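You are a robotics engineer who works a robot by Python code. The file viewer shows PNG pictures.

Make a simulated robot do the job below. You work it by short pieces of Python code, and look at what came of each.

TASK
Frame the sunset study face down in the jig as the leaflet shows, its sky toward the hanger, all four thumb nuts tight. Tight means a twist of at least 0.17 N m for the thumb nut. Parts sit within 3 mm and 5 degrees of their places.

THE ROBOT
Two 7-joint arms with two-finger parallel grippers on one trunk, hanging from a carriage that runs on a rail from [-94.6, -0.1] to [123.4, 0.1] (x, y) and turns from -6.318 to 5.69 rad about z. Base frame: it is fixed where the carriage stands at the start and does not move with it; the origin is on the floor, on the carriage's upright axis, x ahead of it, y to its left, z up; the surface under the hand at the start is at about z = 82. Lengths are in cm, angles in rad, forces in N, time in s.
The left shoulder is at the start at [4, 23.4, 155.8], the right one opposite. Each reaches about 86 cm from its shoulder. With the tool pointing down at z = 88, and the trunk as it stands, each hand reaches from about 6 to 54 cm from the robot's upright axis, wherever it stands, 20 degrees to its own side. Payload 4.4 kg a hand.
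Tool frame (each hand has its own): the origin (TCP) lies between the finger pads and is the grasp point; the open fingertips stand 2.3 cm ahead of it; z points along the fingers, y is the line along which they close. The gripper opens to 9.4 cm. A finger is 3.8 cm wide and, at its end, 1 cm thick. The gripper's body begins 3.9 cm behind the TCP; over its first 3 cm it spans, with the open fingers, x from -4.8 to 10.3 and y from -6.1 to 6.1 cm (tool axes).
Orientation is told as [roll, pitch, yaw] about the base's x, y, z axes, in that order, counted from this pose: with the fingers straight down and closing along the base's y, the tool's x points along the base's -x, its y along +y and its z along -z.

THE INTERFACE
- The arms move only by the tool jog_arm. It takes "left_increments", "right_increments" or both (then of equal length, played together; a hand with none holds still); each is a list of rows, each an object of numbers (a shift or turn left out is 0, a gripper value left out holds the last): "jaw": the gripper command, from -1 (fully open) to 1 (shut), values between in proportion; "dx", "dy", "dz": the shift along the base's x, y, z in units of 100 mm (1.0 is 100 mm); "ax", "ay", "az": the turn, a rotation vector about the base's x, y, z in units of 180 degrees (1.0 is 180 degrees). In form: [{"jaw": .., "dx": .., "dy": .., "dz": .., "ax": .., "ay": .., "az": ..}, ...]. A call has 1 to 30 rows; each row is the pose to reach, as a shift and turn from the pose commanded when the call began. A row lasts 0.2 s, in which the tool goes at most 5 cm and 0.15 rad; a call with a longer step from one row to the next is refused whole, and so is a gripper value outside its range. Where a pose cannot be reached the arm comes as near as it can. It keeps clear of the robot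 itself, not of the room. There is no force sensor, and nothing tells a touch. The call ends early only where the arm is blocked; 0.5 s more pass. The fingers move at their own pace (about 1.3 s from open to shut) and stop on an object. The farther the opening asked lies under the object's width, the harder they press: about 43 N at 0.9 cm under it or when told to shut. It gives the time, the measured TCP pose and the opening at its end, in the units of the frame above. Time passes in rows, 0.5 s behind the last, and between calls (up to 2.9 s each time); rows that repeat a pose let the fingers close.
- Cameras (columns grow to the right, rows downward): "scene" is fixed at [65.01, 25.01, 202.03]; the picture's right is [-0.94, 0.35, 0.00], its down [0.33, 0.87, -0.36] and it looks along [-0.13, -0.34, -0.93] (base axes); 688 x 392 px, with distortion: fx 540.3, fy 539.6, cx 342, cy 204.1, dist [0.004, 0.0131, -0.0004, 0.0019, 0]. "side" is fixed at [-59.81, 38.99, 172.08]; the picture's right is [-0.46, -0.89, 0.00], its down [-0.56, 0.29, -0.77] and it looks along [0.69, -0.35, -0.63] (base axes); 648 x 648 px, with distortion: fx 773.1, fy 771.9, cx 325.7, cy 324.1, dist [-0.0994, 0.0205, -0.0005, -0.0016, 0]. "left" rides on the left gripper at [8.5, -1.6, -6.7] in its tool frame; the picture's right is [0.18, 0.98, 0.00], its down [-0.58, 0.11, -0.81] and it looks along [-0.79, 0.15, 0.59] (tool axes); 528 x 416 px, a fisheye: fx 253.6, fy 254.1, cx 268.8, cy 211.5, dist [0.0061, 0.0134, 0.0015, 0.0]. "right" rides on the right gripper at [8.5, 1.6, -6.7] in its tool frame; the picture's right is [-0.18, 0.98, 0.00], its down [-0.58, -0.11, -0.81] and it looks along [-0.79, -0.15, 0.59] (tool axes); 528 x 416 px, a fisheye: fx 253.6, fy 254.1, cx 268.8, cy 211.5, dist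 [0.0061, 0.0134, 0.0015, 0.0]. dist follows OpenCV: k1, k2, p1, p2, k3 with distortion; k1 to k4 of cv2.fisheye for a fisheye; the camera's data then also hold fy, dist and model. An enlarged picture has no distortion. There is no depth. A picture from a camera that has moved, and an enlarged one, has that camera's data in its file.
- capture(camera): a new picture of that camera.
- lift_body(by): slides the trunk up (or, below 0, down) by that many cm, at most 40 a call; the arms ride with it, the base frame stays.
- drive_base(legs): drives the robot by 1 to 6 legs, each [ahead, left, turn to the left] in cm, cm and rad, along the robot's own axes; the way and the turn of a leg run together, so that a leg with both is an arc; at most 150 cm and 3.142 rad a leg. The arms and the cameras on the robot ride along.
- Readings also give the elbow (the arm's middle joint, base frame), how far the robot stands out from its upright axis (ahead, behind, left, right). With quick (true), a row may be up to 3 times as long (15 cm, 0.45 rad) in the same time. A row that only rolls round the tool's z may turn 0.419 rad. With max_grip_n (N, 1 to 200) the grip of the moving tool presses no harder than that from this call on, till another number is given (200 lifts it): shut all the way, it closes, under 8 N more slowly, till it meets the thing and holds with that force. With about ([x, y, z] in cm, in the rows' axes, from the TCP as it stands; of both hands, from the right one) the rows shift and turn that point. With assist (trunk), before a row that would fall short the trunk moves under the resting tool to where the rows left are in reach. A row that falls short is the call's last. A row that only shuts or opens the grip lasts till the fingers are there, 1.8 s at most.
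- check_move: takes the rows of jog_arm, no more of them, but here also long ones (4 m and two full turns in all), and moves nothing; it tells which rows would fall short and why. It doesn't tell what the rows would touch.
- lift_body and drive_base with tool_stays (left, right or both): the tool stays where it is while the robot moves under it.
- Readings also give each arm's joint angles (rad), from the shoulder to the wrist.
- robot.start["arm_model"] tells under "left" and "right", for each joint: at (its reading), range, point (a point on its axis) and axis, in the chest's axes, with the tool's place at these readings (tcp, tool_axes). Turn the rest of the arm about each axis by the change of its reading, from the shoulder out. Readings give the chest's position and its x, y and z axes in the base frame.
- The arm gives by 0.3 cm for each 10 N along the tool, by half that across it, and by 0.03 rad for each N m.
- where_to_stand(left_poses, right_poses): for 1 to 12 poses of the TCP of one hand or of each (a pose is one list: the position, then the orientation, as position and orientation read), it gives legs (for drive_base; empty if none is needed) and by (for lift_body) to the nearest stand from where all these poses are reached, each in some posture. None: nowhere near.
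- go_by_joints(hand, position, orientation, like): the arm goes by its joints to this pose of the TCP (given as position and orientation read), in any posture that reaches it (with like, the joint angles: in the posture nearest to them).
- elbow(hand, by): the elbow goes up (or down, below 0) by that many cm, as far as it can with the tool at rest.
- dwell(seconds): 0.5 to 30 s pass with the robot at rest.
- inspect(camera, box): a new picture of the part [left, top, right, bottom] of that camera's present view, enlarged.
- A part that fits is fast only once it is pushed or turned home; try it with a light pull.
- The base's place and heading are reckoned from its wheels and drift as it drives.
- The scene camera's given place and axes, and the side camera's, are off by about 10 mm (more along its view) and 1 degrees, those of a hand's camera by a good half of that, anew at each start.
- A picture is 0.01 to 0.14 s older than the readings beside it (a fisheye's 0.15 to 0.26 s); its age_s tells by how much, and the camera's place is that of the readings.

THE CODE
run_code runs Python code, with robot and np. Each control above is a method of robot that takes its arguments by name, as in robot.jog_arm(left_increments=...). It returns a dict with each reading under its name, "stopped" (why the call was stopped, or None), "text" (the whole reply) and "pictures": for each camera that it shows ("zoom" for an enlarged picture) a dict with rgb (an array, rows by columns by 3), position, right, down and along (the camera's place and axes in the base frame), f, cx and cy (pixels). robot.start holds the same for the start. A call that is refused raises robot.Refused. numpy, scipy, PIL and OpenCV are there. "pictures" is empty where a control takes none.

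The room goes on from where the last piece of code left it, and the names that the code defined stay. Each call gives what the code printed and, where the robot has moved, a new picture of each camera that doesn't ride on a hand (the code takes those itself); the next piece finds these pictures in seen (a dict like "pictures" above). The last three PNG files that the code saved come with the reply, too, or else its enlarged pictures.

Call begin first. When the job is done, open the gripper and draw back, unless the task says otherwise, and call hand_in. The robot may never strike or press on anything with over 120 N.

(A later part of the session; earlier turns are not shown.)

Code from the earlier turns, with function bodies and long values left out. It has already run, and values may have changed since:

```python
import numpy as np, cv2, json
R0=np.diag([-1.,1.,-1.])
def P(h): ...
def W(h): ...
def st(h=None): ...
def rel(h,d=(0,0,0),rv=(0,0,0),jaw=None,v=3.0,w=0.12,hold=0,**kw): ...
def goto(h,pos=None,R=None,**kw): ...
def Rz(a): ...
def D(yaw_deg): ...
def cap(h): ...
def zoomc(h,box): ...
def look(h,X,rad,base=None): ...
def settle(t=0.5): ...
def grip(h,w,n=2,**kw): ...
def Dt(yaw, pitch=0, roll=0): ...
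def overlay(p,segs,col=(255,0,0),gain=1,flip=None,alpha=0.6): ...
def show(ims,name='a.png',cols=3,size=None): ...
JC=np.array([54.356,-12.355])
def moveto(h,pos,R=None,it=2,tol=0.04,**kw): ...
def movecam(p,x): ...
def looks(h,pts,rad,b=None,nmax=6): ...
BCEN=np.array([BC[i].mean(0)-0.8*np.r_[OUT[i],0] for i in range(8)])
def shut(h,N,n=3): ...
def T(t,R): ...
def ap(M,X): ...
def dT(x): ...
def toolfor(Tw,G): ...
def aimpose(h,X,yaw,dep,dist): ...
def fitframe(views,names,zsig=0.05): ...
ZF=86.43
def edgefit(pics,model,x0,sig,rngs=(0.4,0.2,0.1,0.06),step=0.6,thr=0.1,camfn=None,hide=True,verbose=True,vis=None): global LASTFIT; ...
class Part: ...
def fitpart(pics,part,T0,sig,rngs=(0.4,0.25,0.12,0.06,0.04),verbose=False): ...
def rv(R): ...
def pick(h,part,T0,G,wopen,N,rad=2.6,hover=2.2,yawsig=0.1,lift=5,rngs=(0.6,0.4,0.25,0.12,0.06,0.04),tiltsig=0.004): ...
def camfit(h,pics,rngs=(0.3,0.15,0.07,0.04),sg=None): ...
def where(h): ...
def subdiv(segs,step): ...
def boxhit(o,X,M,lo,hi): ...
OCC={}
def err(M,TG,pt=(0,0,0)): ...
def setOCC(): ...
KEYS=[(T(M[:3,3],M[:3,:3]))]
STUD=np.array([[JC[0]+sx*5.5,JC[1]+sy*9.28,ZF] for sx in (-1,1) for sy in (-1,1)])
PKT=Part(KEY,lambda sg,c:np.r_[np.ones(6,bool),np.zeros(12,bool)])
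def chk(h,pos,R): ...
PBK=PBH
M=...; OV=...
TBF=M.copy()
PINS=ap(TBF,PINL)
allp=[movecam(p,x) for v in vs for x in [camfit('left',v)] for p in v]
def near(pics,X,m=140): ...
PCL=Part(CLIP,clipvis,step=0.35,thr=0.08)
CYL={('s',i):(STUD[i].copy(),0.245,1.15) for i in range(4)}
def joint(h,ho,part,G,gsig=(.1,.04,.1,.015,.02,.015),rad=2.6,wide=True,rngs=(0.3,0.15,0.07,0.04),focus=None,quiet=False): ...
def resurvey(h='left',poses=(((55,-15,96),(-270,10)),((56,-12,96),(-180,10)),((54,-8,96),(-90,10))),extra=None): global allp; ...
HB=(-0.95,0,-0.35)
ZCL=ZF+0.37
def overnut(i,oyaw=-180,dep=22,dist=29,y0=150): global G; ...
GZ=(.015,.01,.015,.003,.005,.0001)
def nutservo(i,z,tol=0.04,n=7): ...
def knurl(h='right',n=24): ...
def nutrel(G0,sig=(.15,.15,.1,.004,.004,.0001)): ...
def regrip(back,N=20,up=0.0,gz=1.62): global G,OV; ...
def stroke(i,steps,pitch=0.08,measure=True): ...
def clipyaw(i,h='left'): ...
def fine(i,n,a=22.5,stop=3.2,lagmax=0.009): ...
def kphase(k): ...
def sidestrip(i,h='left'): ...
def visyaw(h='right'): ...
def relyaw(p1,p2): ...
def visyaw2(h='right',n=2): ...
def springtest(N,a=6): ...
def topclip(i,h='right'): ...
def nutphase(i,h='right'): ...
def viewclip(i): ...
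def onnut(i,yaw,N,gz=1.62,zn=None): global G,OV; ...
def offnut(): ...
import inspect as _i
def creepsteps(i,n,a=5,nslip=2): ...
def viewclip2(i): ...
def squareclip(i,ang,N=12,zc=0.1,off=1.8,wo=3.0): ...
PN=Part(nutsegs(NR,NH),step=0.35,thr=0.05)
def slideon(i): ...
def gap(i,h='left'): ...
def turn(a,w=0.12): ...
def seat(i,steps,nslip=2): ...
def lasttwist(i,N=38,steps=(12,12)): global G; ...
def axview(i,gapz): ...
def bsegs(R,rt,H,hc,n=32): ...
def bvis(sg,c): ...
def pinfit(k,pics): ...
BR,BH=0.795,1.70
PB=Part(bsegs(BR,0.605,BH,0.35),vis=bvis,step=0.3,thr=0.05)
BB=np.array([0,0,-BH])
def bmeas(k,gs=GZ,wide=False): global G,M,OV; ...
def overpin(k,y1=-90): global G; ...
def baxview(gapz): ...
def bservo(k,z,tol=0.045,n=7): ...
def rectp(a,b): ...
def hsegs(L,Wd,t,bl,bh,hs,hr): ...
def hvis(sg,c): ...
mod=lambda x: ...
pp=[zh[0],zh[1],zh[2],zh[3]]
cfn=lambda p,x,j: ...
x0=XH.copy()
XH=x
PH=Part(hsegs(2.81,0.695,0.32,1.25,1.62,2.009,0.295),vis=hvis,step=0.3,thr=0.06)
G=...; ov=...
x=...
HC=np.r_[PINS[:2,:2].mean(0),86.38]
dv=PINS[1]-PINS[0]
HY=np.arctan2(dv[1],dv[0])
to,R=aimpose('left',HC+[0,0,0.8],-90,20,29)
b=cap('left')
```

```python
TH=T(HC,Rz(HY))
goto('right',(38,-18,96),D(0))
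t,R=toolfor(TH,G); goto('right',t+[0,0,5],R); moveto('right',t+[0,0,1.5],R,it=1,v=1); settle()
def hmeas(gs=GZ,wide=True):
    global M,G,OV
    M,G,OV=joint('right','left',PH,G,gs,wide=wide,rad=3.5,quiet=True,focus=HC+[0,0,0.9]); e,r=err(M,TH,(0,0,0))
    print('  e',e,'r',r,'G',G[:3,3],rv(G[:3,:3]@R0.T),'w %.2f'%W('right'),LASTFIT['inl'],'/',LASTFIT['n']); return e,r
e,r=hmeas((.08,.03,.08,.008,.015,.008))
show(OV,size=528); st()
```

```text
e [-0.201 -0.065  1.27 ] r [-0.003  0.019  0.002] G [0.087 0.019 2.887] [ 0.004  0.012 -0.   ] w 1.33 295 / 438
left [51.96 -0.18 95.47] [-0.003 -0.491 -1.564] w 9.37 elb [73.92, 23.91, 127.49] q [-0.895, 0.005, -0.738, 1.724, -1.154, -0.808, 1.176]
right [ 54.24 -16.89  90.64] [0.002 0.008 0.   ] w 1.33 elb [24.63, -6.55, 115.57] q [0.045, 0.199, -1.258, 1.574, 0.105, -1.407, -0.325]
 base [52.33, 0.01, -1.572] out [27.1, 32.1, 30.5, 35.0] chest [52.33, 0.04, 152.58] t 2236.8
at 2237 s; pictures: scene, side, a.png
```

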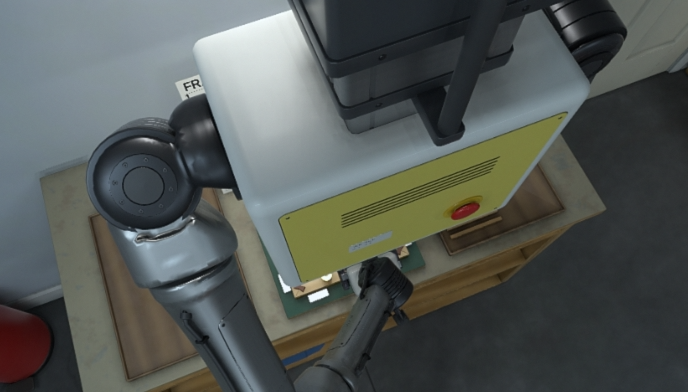

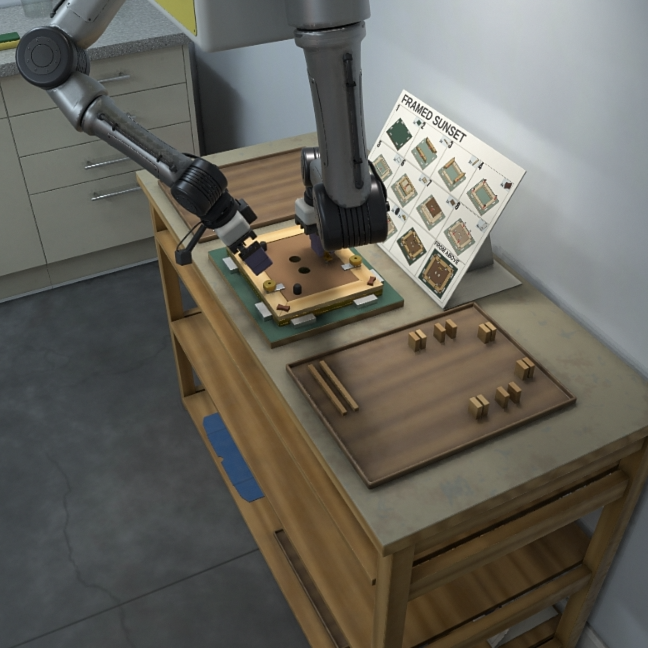

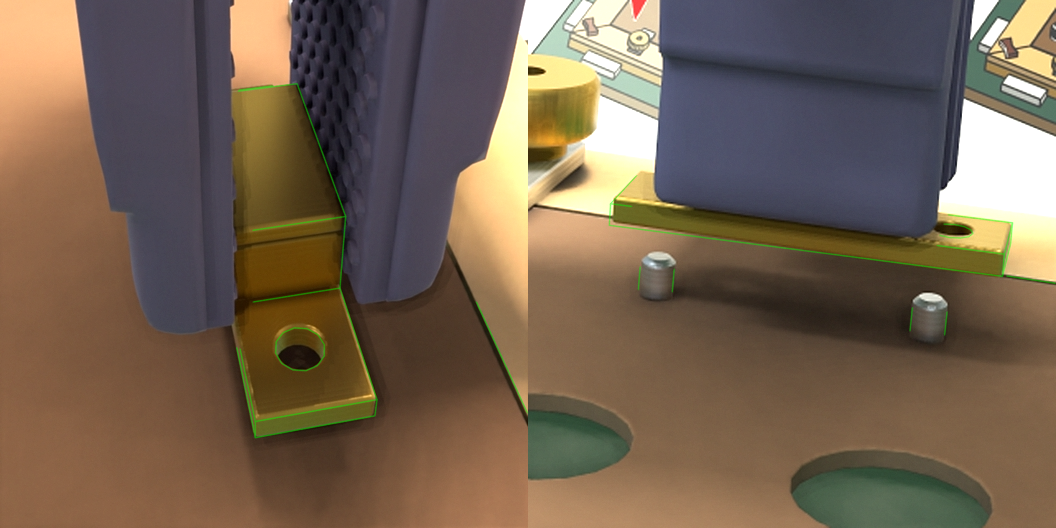

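```python
def hservo(z,tol=0.045,n=7,rot=True):
    for j in range(n):
        e,r=hmeas((.02,.01,.02,.003,.005,.003))
        if np.abs(e[:2]).max()<tol and e[2]<z+0.13: break
        d=np.array([0,0,z])-e
        if np.linalg.norm(d[:2])<0.2: d[:2]*=0.75
        if abs(d[2])<0.08: d[2]=0
        rr=-r if (rot and j==0 and np.linalg.norm(r)>0.01) else np.zeros(3)
        d=d+np.cross(rr,P('right')-M[:3,3])
        if j<n-1: rel('right',d,rr,v=0.4,hold=2)
    return e
e=hservo(0.85)
show(OV,size=528)
```

```text
e [-0.201 -0.064  1.271] r [-0.004  0.02   0.003] G [0.088 0.02  2.886] [ 0.005  0.012 -0.001] w 1.33 294 / 441
  e [ 0.025 -0.009  1.016] r [-0.001 -0.     0.001] G [0.091 0.023 2.874] [0.005 0.009 0.   ] w 1.33 284 / 439
  e [-0.057 -0.025  0.81 ] r [-0.001 -0.006  0.001] G [0.087 0.022 2.867] [0.006 0.005 0.001] w 1.33 267 / 437
  e [-0.084 -0.006  0.81 ] r [-0.002 -0.007  0.001] G [0.089 0.021 2.862] [0.006 0.004 0.001] w 1.33 268 / 439
  e [0.111 0.028 0.782] r [-0.002 -0.005 -0.   ] G [0.099 0.022 2.842] [0.007 0.004 0.002] w 1.33 247 / 429
  e [0.046 0.117 0.985] r [ 0.001 -0.004 -0.001] G [0.117 0.024 2.812] [0.007 0.005 0.003] w 1.33 235 / 425
  e [-0.069 -0.021  0.671] r [-0.004 -0.003 -0.002] G [0.12  0.023 2.814] [0.007 0.006 0.004] w 1.33 254 / 425
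at 2241 s; pictures: scene, side, a.png
```

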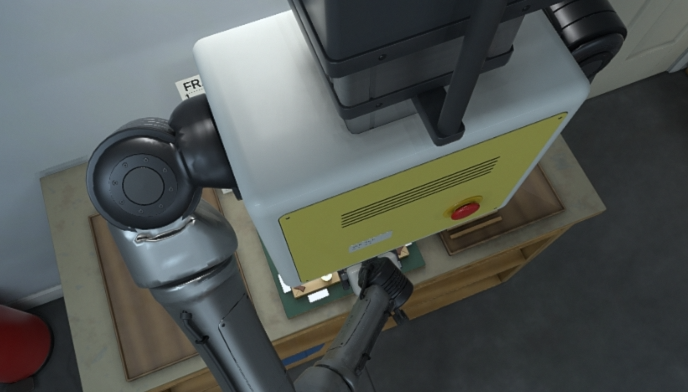

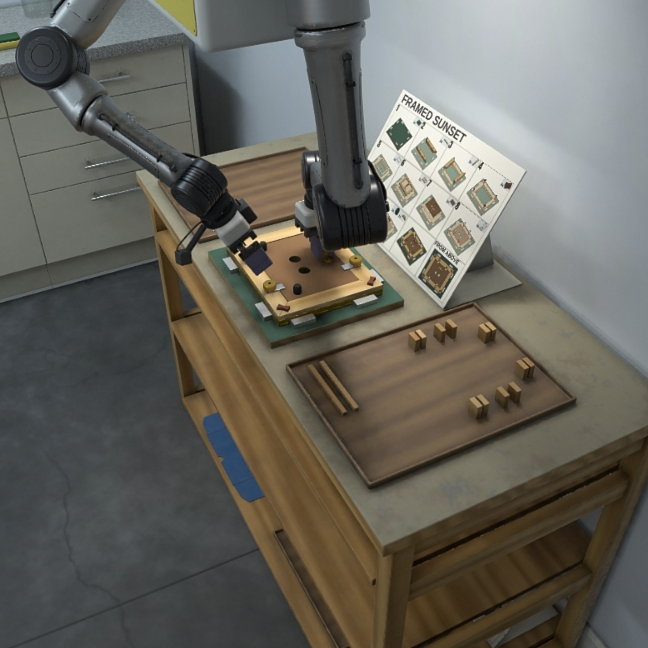

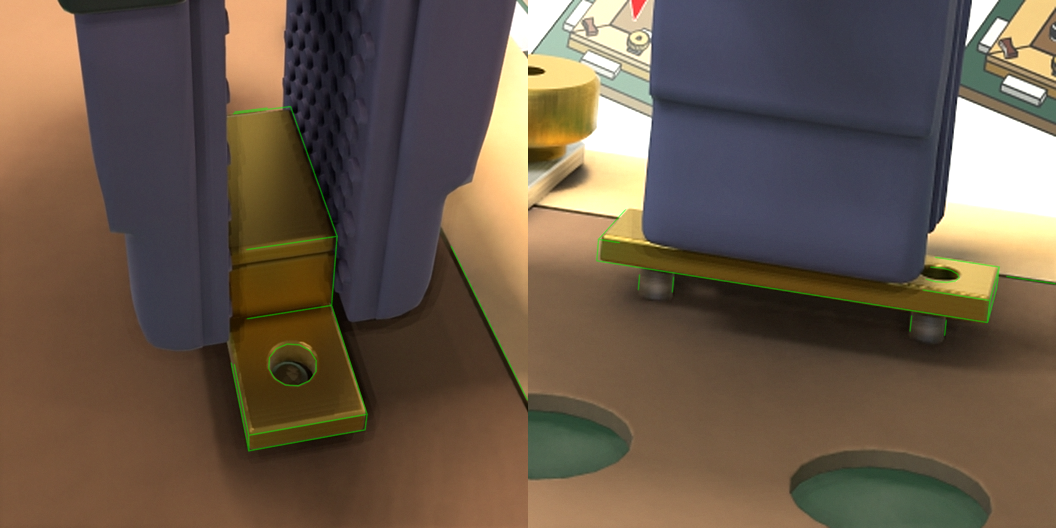

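```python
rel('right',(0.05,0.02,-0.33),v=0.15,hold=2); e,r=hmeas((.03,.01,.05,.005,.015,.005)); ims=list(OV)
show(ims,size=528)
```

```text
e [-0.032 -0.033  0.295] r [-0.002 -0.008  0.   ] G [0.086 0.017 2.852] [ 0.008 -0.     0.002] w 1.33 257 / 418
at 2242 s; pictures: scene, side, a.png
```

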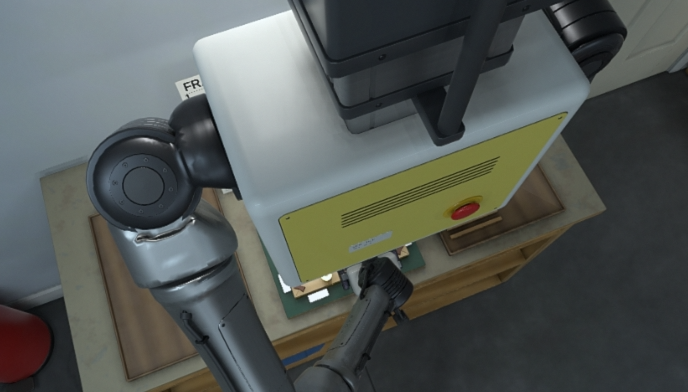

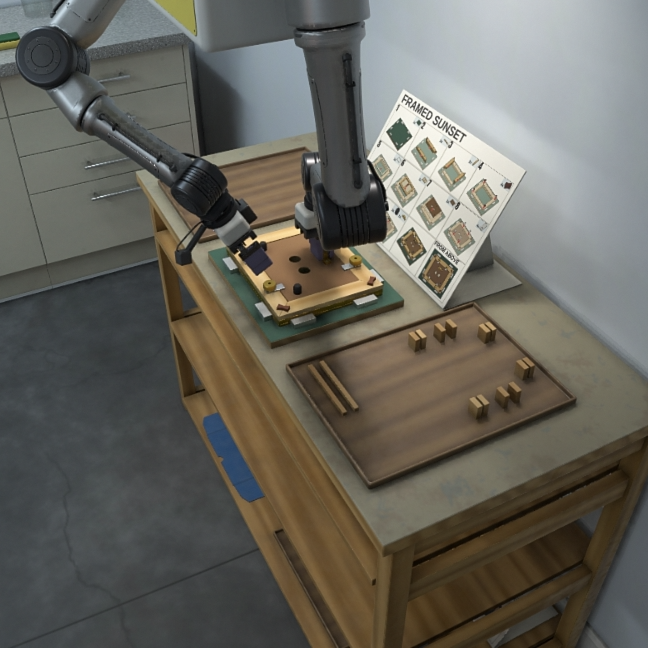

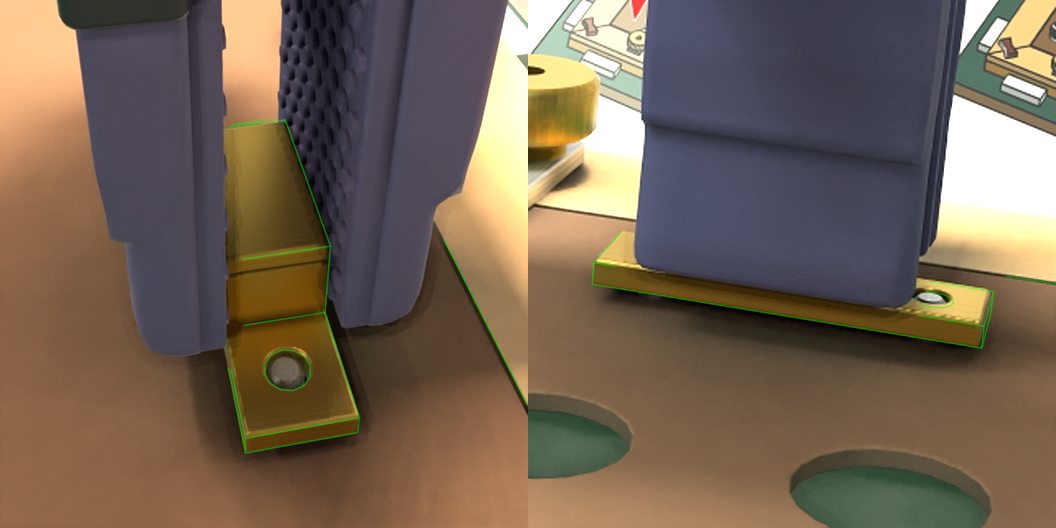

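```python
shut('right',40)
GH=(.03,.01,.1,.005,.015,.005)
rel('right',(0.01,0.02,-0.35),v=0.15,hold=2); e,r=hmeas(GH); ims=[OV[1]]
rel('right',(0,0,-0.5),v=0.15,hold=3); e,r=hmeas(GH); ims+=list(OV)
show(ims,size=450); st()
```

```text
e [ 0.025 -0.02   0.246] r [-0.005 -0.027 -0.001] G [0.147 0.024 2.677] [ 0.008 -0.021  0.004] w 1.32 217 / 358
  e [ 0.02  -0.02   0.278] r [-0.006 -0.022 -0.002] G [0.197 0.029 2.61 ] [ 0.008 -0.017  0.005] w 1.32 227 / 360
left [51.91 -0.18 95.45] [-0.003 -0.491 -1.564] w 9.37 elb [74.03, 23.72, 127.14] q [-0.894, 0.005, -0.738, 1.724, -1.154, -0.808, 1.176]
right [ 54.32 -16.94  89.3 ] [ 0.004 -0.005  0.   ] w 1.32 elb [24.93, -6.52, 115.27] q [0.044, 0.188, -1.258, 1.525, 0.106, -1.358, -0.33]
 base [52.33, 0.01, -1.572] out [27.1, 32.1, 30.4, 34.7] chest [52.31, 0.04, 152.59] t 2246.1
at 2246 s; pictures: scene, side, a.png
```

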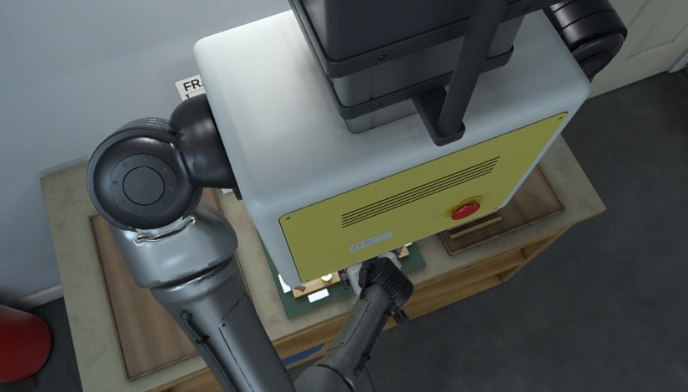

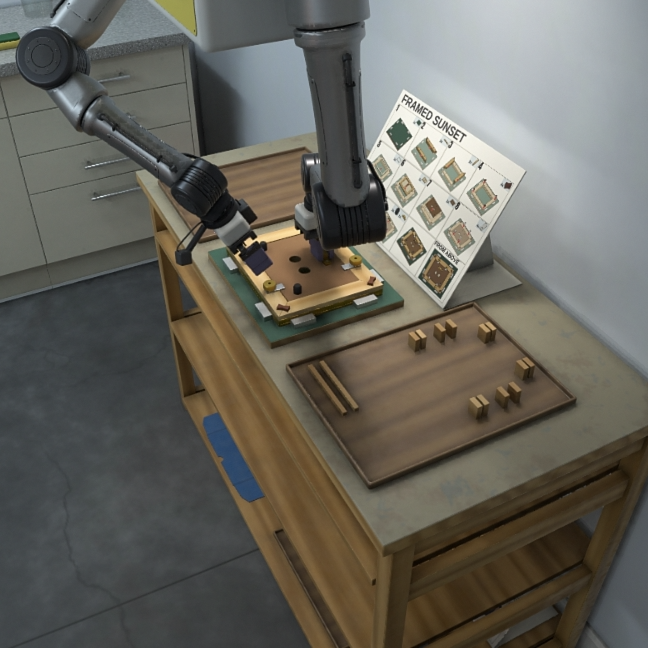

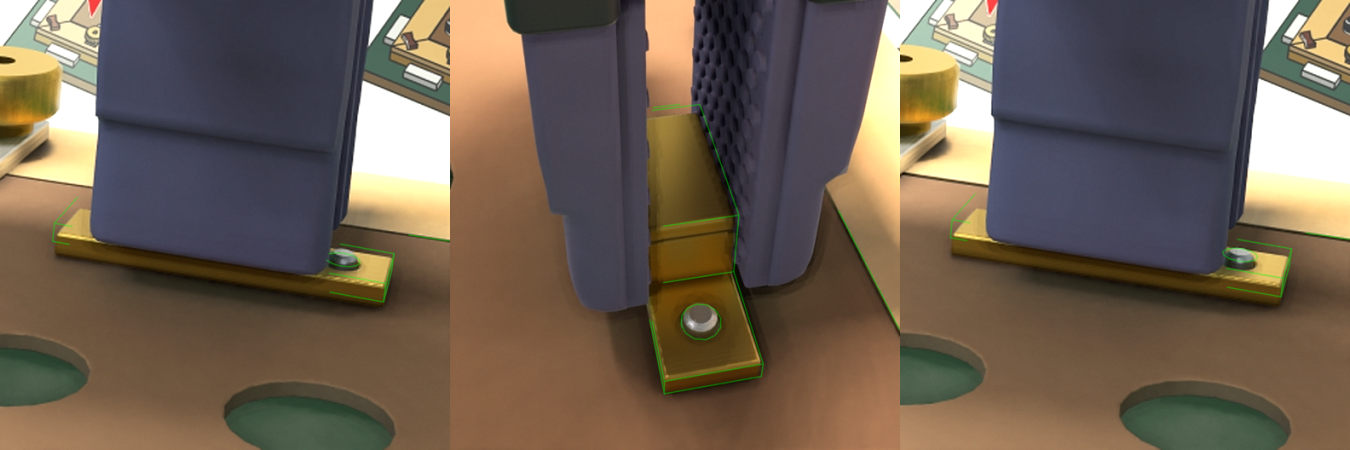

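```python
tt,Rr,_=where('right'); G=np.linalg.inv(T(tt,Rr))@TH; print(G[:3,3])
M,G,OV=joint('right','left',PH,G,(.05,.03,.06,.005,.01,.005),wide=True,rad=3.5,quiet=True,focus=HC+[0,0,0.9],rngs=(0.1,0.07,0.05,0.04)); print(err(M,TH,(0,0,0)),G[:3,3],LASTFIT['inl'],LASTFIT['n'])
z=look('left',PINS[0]+[0,0,0.3],1.5)
show(list(OV)+[overlay(z,np.zeros((0,2,3)),gain=1.5)],size=450)
```

```text
[0.099 0.047 2.89 ]
(array([ 0.025, -0.036,  0.067]), array([-0.   , -0.001, -0.   ])) [0.127 0.015 2.818] 254 414
at 2246 s; pictures: a.png
```

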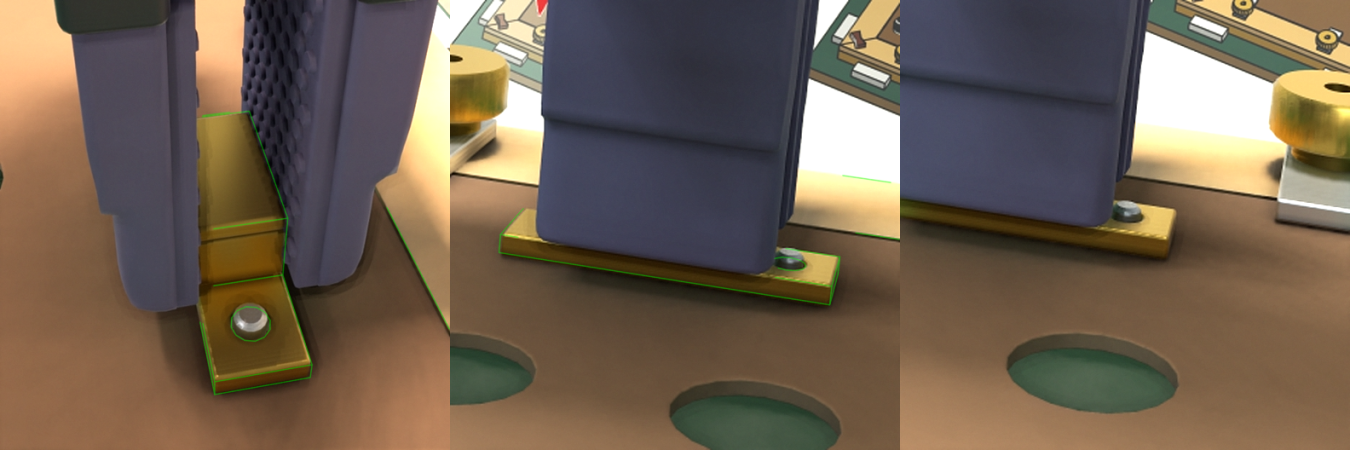

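```python
def hm2(gz=0.06):
    global M,G,OV
    M,G,OV=joint('right','left',PH,G,(.03,.02,gz,.005,.01,.005),wide=True,rad=3.5,quiet=True,focus=HC+[0,0,0.9],rngs=(0.15,0.08,0.05,0.04)); e,r=err(M,TH,(0,0,0)); print(e,r,G[:3,3],W('right'),P('right'),LASTFIT['inl'],LASTFIT['n']); return e
rel('right',(0,0,-0.3),v=0.15,hold=3); hm2()
rel('right',(0,0,0.75),v=0.25,hold=2); hm2()
grip('right',2.4,n=3); settle(); print(shut('right',3)); hm2(); ims=[OV[1]]
rel('right',(0,0,0.25),v=0.1,hold=2); hm2(0.15); ims+=[OV[1],OV[0]]
show(ims,size=450)
```

```text
[ 0.037 -0.019  0.23 ] [-0.001 -0.016 -0.001] [0.177 0.028 2.654] 1.32 [ 54.34 -16.95  89.29] 223 356
[ 0.038 -0.012  0.295] [-0.003 -0.016 -0.001] [0.215 0.037 2.604] 1.32 [ 54.35 -16.95  89.31] 228 361
1.41
[-0.133  0.023  0.327] [-0.01  -0.014  0.002] [0.234 0.064 2.511] 1.41 [ 54.42 -16.86  89.26] 253 408
[-0.035  0.033  0.379] [-0.01  -0.011  0.006] [0.259 0.079 2.497] 1.42 [ 54.44 -16.94  89.3 ] 241 399
at 2254 s; pictures: scene, side, a.png
```

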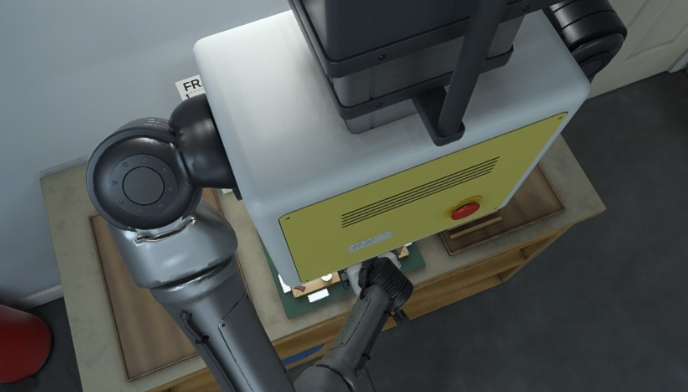

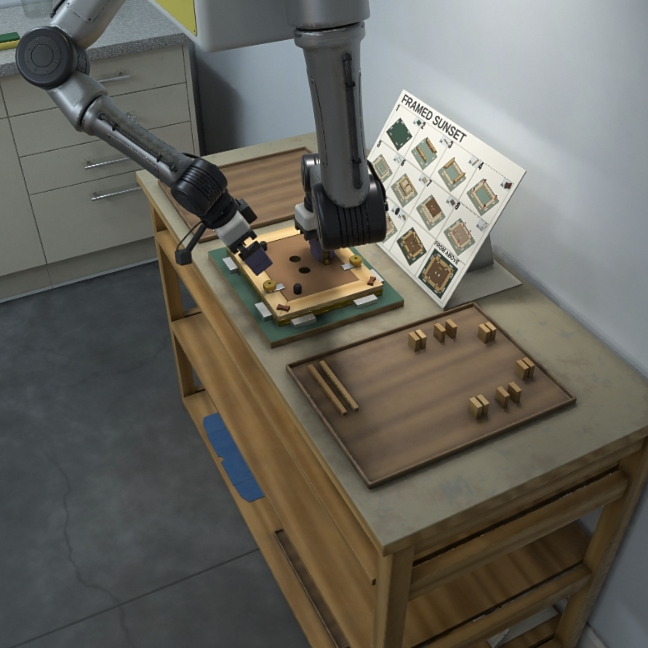

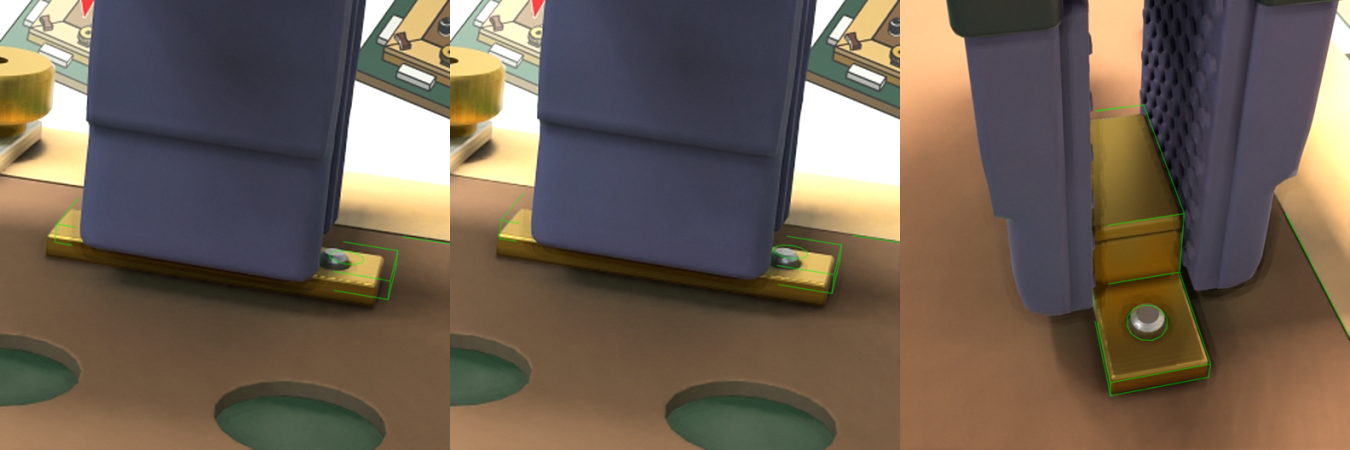

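```python
def lz(): return overlay(look('left',HC+[0,0,0.9],3.5),np.zeros((0,2,3)),gain=1.4)
ims=[lz()]
rel('right',(0,0,0.5),v=0.1,hold=3); print(P('right'),W('right')); ims.append(lz())
grip('right',3.0,n=3); settle(); print(P('right')); rel('right',(0,0,4),v=1,hold=1); grip('right',9.42,max_grip_n=25); ims.append(lz())
show(ims,size=450)
```

```text
[ 54.4  -16.81  89.84] 1.41
[ 54.41 -16.82  89.88]
at 2261 s; pictures: scene, side, a.png
```

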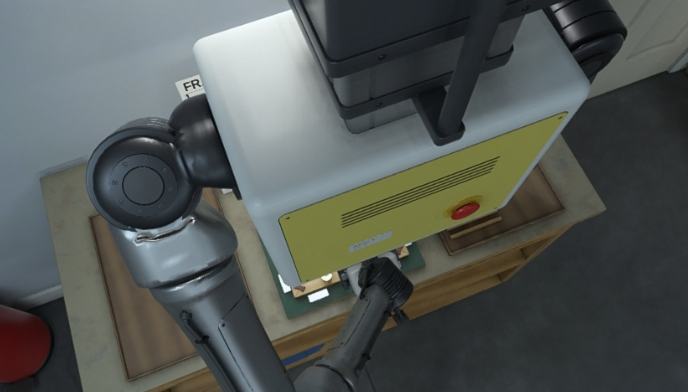

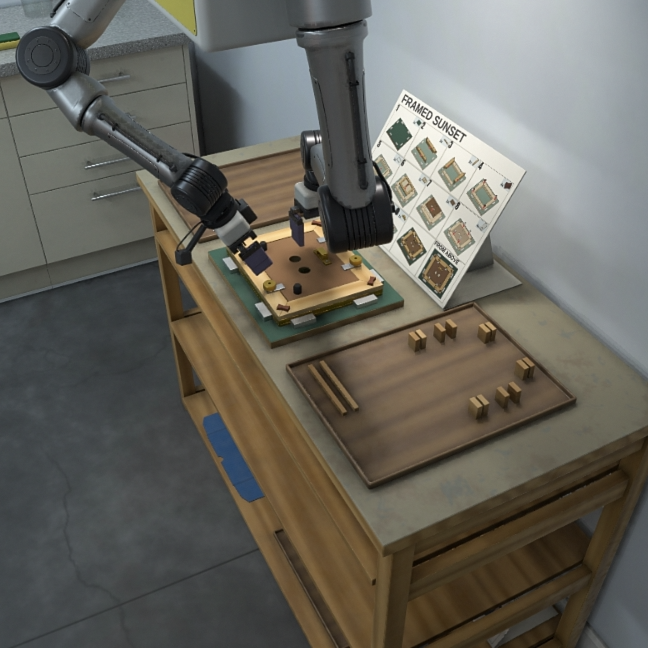

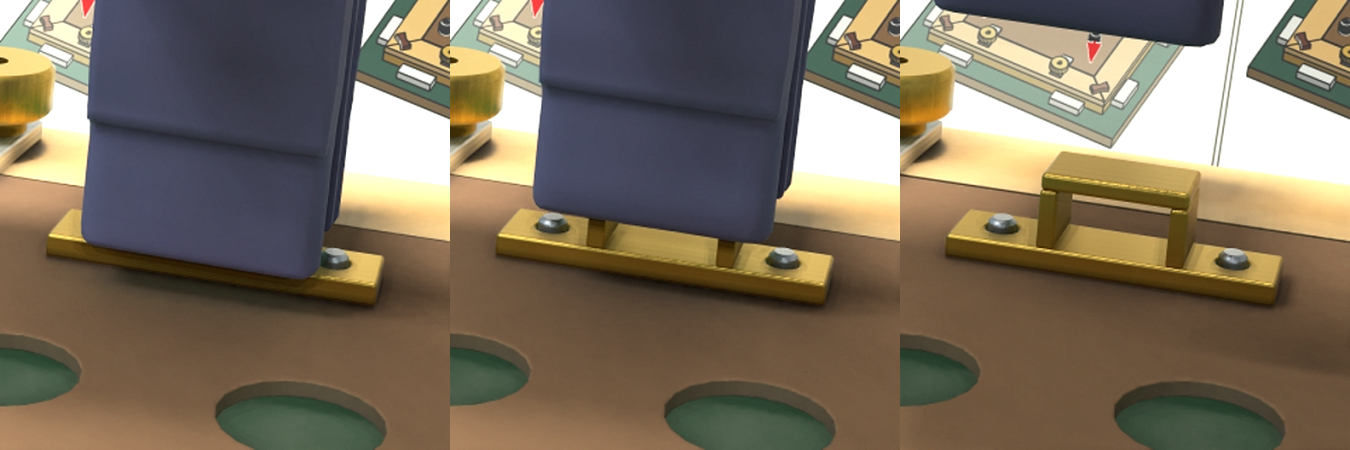

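```python
goto('right',(45,-17,98),D(-20)); goto('right',(26,-8,101),D(-90))
for k in list(CYL): CYL.pop(k)
OCC['h']=(TH,(-2.85,-.72,0),(2.85,.72,1.65))
goto('left',(54,-8,97),Dt(-90,0)); goto('left',(55,-12,97),Dt(-180,5))
resurvey(poses=(((55,-15,96),(-270,10)),((54.3,-6,95),(-270,15)),((56,-12,96),(-180,10)),((54,-8,96),(-90,10)),((52,-12,96),(-10,10))),extra=np.r_[STUD+[0,0,0.5],PINS+[0,0,0.5]])
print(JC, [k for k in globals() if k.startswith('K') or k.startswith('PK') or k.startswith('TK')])
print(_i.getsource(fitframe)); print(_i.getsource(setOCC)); st()
```

```text
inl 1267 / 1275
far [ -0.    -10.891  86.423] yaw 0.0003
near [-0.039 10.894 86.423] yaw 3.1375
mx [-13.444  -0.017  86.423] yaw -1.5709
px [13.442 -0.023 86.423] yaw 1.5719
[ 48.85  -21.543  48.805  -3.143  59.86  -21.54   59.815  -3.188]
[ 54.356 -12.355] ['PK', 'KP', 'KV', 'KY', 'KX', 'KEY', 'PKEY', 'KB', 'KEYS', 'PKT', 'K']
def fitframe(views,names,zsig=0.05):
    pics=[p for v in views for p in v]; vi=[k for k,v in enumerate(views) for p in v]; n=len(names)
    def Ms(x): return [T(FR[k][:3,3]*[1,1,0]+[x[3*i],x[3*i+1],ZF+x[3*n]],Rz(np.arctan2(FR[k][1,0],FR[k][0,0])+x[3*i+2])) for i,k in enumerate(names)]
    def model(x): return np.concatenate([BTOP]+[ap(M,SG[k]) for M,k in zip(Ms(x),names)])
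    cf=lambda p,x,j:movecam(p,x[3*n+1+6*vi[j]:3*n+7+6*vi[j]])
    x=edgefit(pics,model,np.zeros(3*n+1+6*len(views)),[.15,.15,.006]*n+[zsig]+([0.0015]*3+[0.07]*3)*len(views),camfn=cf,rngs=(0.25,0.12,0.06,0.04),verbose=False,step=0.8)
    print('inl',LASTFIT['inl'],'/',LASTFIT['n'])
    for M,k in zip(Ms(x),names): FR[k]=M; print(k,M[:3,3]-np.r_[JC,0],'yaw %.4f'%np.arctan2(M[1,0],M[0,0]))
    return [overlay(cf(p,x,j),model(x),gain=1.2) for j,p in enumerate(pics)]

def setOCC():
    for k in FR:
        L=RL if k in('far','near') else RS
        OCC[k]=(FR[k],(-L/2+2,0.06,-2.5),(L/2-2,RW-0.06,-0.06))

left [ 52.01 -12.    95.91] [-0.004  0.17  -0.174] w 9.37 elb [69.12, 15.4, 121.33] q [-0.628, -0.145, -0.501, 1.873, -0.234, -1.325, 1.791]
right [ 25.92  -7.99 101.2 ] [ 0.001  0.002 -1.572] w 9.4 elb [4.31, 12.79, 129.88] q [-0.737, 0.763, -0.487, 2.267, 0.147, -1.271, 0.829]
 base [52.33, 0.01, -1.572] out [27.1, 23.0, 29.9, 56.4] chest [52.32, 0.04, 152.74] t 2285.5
at 2286 s; pictures: scene, side, 5689_zoom.png, 5690_zoom.png, 5691_zoom.png
```

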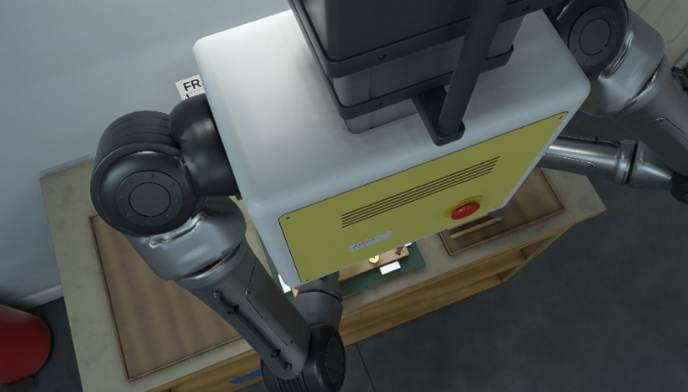

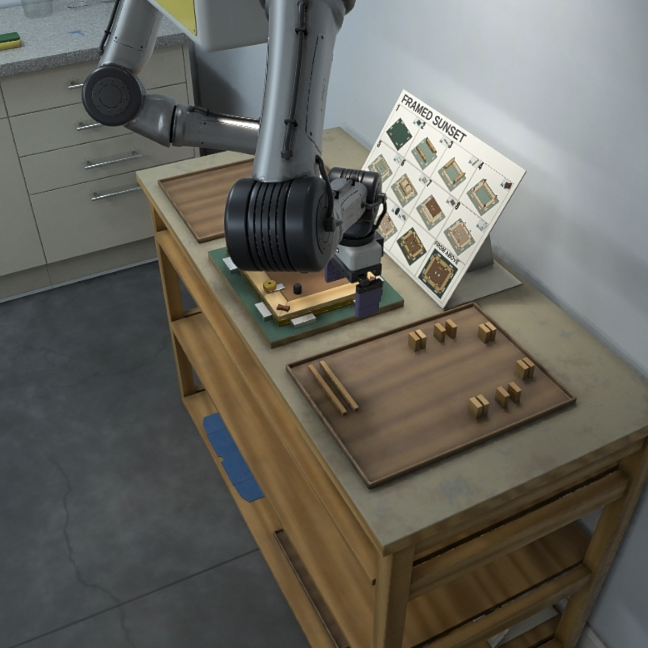

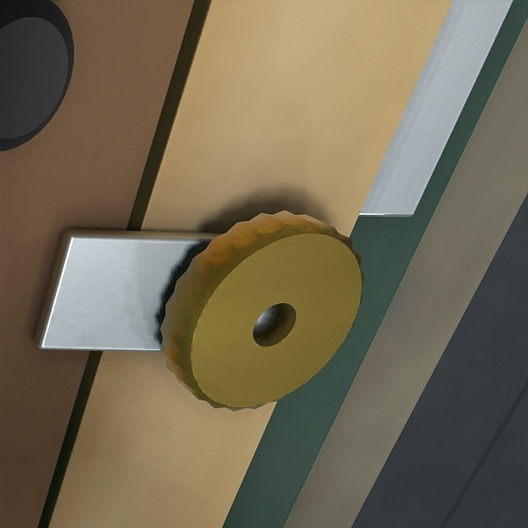

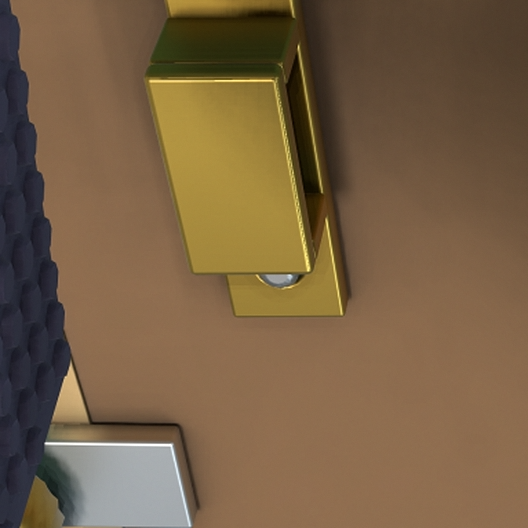

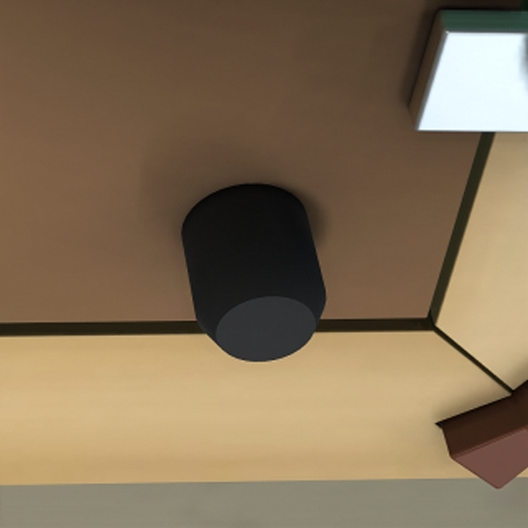

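```python
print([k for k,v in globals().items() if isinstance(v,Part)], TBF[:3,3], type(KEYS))
ovs=[]
pp=near(allp,HC+[0,0,0.5],200); Mh,ov=fitpart(pp,PH,TH,[.1,.1,.1,.01,.01,.02],rngs=(0.12,0.08,0.05,0.04)); print('hanger',err(Mh,TH,(0,0,0)),len(pp),LASTFIT['inl'],LASTFIT['n']); ovs.append(ov[0])
for k in (2,3):
    T0=T(np.r_[PINS[k,:2],86.38+BH],np.eye(3)); pp=near(allp,T0[:3,3]-[0,0,0.8],200); Mb,ov=fitpart(pp,PB,T0,[.1,.1,.1,.03,.03,.0001],rngs=(0.15,0.08,0.05,0.04)); print('bumper',k,err(Mb,T0,BB),len(pp),LASTFIT['inl'],LASTFIT['n']); ovs.append(ov[0])
for i in range(4):
    T0=T(np.r_[STUD[i][:2],ZCL+1.4],np.eye(3)); pp=near(allp,T0[:3,3],200); Mn,ov=fitpart(pp,PN,T0,[.1,.1,.1,.03,.03,.0001],rngs=(0.15,0.08,0.05,0.04)); print('nut',i,err(Mn,T0,(0,0,0)),len(pp),LASTFIT['inl'],LASTFIT['n'])
    Nn=T(np.r_[STUD[i][:2],ZCL],np.eye(3)); R=Rz(np.radians(90 if i in(0,2) else -90)); Tc=T(STUD[i]-R@np.array(HB),R); Ps,pi=subdiv(PCL.segs[:4],0.3); mod=lambda x:ap(Tc@dT(x),Ps)
    def vis(p,x):
        Pw=mod(x); v=np.ones(len(Ps),bool)
        for k in (0,1): v&=~boxhit(p['position'],Pw[:,k],Nn,(-1.25,-1.25,0.3),(1.25,1.25,1.5))
        return v
    x=edgefit(pp,mod,np.zeros(6),[.15,.15,.05,.003,.003,.1],vis=vis,step=99,thr=0.08,rngs=(0.2,0.1,0.05),verbose=False); e,r=err(Tc@dT(x),Tc,HB); print('  clip',e,'deg %.2f'%np.degrees(r[2]),LASTFIT['inl'],LASTFIT['n'])
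print(KEYS)
show(ovs,size=350)
```

```text
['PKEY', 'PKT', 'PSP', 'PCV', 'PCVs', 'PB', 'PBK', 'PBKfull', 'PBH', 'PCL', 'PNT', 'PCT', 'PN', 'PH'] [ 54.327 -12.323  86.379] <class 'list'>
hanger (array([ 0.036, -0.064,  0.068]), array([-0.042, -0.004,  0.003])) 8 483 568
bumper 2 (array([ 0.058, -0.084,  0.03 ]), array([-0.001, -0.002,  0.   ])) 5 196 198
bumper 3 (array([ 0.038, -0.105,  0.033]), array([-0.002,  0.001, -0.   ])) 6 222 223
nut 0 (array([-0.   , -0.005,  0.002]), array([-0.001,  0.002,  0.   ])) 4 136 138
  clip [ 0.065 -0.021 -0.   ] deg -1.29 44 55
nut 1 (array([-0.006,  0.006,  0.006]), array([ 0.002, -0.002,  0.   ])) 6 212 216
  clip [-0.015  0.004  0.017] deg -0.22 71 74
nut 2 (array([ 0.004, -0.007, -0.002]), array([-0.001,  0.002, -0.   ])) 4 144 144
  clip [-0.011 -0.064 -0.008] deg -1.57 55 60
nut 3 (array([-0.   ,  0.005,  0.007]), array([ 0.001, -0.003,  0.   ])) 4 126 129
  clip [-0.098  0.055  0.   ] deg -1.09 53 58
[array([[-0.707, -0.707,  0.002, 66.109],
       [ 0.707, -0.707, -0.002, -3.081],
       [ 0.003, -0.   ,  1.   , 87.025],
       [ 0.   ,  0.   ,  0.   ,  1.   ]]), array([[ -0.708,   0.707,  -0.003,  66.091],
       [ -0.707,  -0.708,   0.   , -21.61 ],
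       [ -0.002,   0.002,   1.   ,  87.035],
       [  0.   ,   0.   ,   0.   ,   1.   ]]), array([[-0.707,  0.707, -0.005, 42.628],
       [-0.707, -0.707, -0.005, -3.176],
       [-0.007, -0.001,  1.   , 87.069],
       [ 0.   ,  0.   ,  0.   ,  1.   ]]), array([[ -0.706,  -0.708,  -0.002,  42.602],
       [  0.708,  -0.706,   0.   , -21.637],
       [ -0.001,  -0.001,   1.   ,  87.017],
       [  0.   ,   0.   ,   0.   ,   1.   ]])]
at 2286 s; pictures: a.png
```

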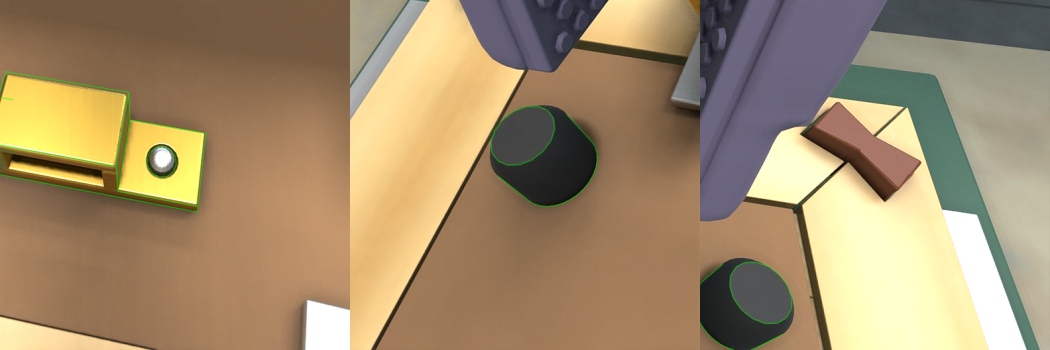

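```python
pp=near(allp,HC+[0,0,0.5],200)
mod=lambda x:ap(TH@dT(x[:6]),hsegs(*x[6:13]))
x=edgefit(pp,mod,[0.03,-0.06,0.03,0,0,0,2.81,0.695,0.32,1.25,1.62,2.009,0.295],[.1,.1,.1,.05,.05,.02,.03,.03,.05,.03,.08,.01,.02],vis=lambda p,x:hvis(mod(x),p['position']),step=0.3,thr=0.06,rngs=(0.12,0.08,0.05,0.04))
ovs=[overlay(p,mod(x)[hvis(mod(x),p['position'])],col=(0,255,0),gain=1.3) for p in pp]
for Kk in KEYS:
    q=near(allp,Kk[:3,3],200); Mk,ov=fitpart(q,PKT,Kk,[.1,.1,.1,.03,.03,.03],rngs=(0.2,0.1,0.05)); print('key',Mk[:3,3]-np.r_[JC,ZF],err(Mk,Kk,(0,0,0))[1],len(q),LASTFIT['inl'],LASTFIT['n'])
Mb,ov=fitpart(allp,PBK,T((54.26,-12.42,86.38),TBF[:3,:3]),[.1,.1,.05,.005,.005,.01],rngs=(0.1,0.06,0.04)); print('backing',Mb[:3,3]-np.r_[JC,0],rv(Mb[:3,:3]),LASTFIT['inl'],LASTFIT['n'])
show(ovs[:6],size=400)
```

```text
fit n 592 inl 570 med 0.008 x [ 0.049 -0.056 -0.029 -0.017 -0.001  0.004  2.763  0.664  0.44   1.243  1.729  2.003  0.324] sd [0.002 0.003 0.007 0.002 0.002 0.001 0.004 0.002 0.008 0.003 0.009 0.004 0.003]
key [11.753  9.24   0.578] [-0.034  0.01   0.043] 4 79 79
key [11.81  -9.267  0.556] [-0.028 -0.004 -0.03 ] 5 104 111
key [-11.79    9.28    0.616] [-0.02  -0.011  0.036] 2 45 48
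key [-11.787  -9.271   0.56 ] [-0.023  0.028  0.004] 4 89 94
backing [-0.096 -0.065 86.38 ] [-0.003  0.001 -3.135] 0 0
at 2286 s; pictures: a.png
```

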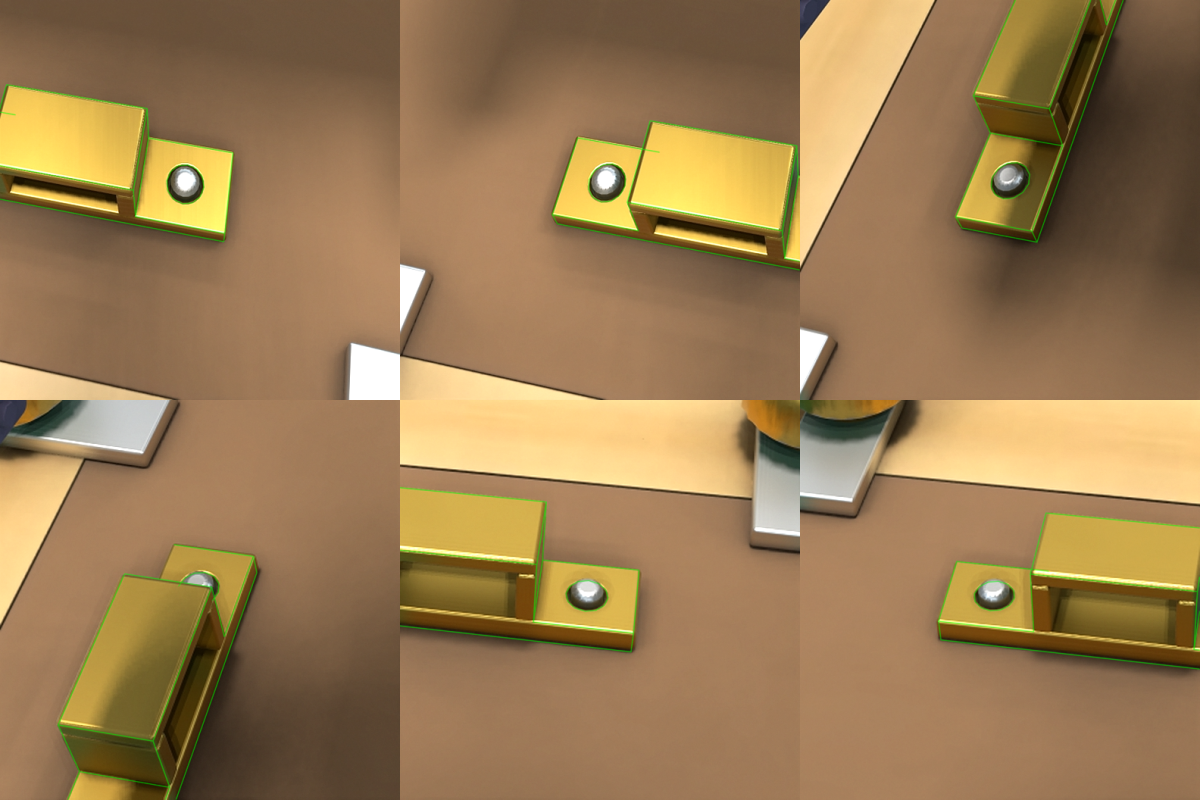

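```python
def keyviews(h,Kk,poses):
    out=[]
    for dp,o in poses:
        goto(h,Kk[:3,3]*[1,1,0]+dp,Dt(*o)); settle(); b=cap(h)
        v=[look(h,Kk[:3,3],2.6,b),zoomc(h,[50,10,280,240]),zoomc(h,[260,10,490,240])]+looks(h,BCEN,3.0,b,3)
        x=camfit(h,v); out.append(movecam(v[0],x))
    return out
def keyfit(Kk,q):
    a=np.round((np.arctan2(Kk[1,0],Kk[0,0])-np.pi/4)/(np.pi/2))*np.pi/2+np.pi/4; T0=T(Kk[:3,3],Rz(a))
    Mk,ov=fitpart(q,PKT,T0,[.1,.1,.1,.05,.05,.05],rngs=(0.2,0.1,0.05,0.04)); r=err(Mk,T0,(0,0,0))[1]
    print('key',Mk[:3,3]-np.r_[JC,ZF],'deg',np.degrees(r),LASTFIT['inl'],LASTFIT['n']); return ov
goto('left',(60,-10,97),Dt(-90,0)); ovs=[]
for j in (0,1):
    q=keyviews('left',KEYS[j],(((0,1,93),(-90,10)),((1,0,93),(-180,10)),((0,-1,93),(-270,10)) ) if j==0 else (((0,1,93),(-270,10)),((1,0,93),(-180,10)),((0,1,93),(-90,10))))
    ovs+=keyfit(KEYS[j],q)[:2]
goto('left',(70,-12,99),D(-135)); goto('left',(78,-6,101),D(-180))
for j in (2,3):
    q=keyviews('right',KEYS[j],(((0,1,93),(-90,10)),((-1,0,93),(0,10)),((0,-1,93),(80,10)) ) if j==2 else (((0,1,93),(60,10)),((-1,0,93),(0,10)),((0,1,93),(-90,10))))
    ovs+=keyfit(KEYS[j],q)[:2]
goto('right',(34,-12,99),D(-90)); goto('right',(26,-5,101),D(-90))
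show(ovs,size=330); st()
```

```text
key [11.743  9.223  0.598] deg [-1.325  1.251  3.159] 70 72
key [11.769 -9.245  0.598] deg [-1.573 -1.478 -0.397] 70 72
key [-11.778   9.251   0.56 ] deg [0.401 0.049 2.618] 65 72
key [-11.767  -9.237   0.594] deg [-1.347  1.459  0.257] 70 72
left [ 78.06  -5.93 100.93] [ 0.005 -0.002 -3.134] w 9.37 elb [106.66, -0.56, 131.63] q [-0.208, 1.049, -1.26, 2.265, 0.063, -1.203, -0.168]
right [ 26.03  -5.18 101.13] [ 0.003 -0.009 -1.574] w 9.4 elb [4.78, 15.4, 131.53] q [-0.841, 0.738, -0.449, 2.271, 0.084, -1.211, 0.812]
 base [52.33, 0.01, -1.572] out [27.1, 23.4, 61.6, 55.7] chest [52.33, 0.03, 152.72] t 2331.5
at 2331 s; pictures: scene, side, a.png
```

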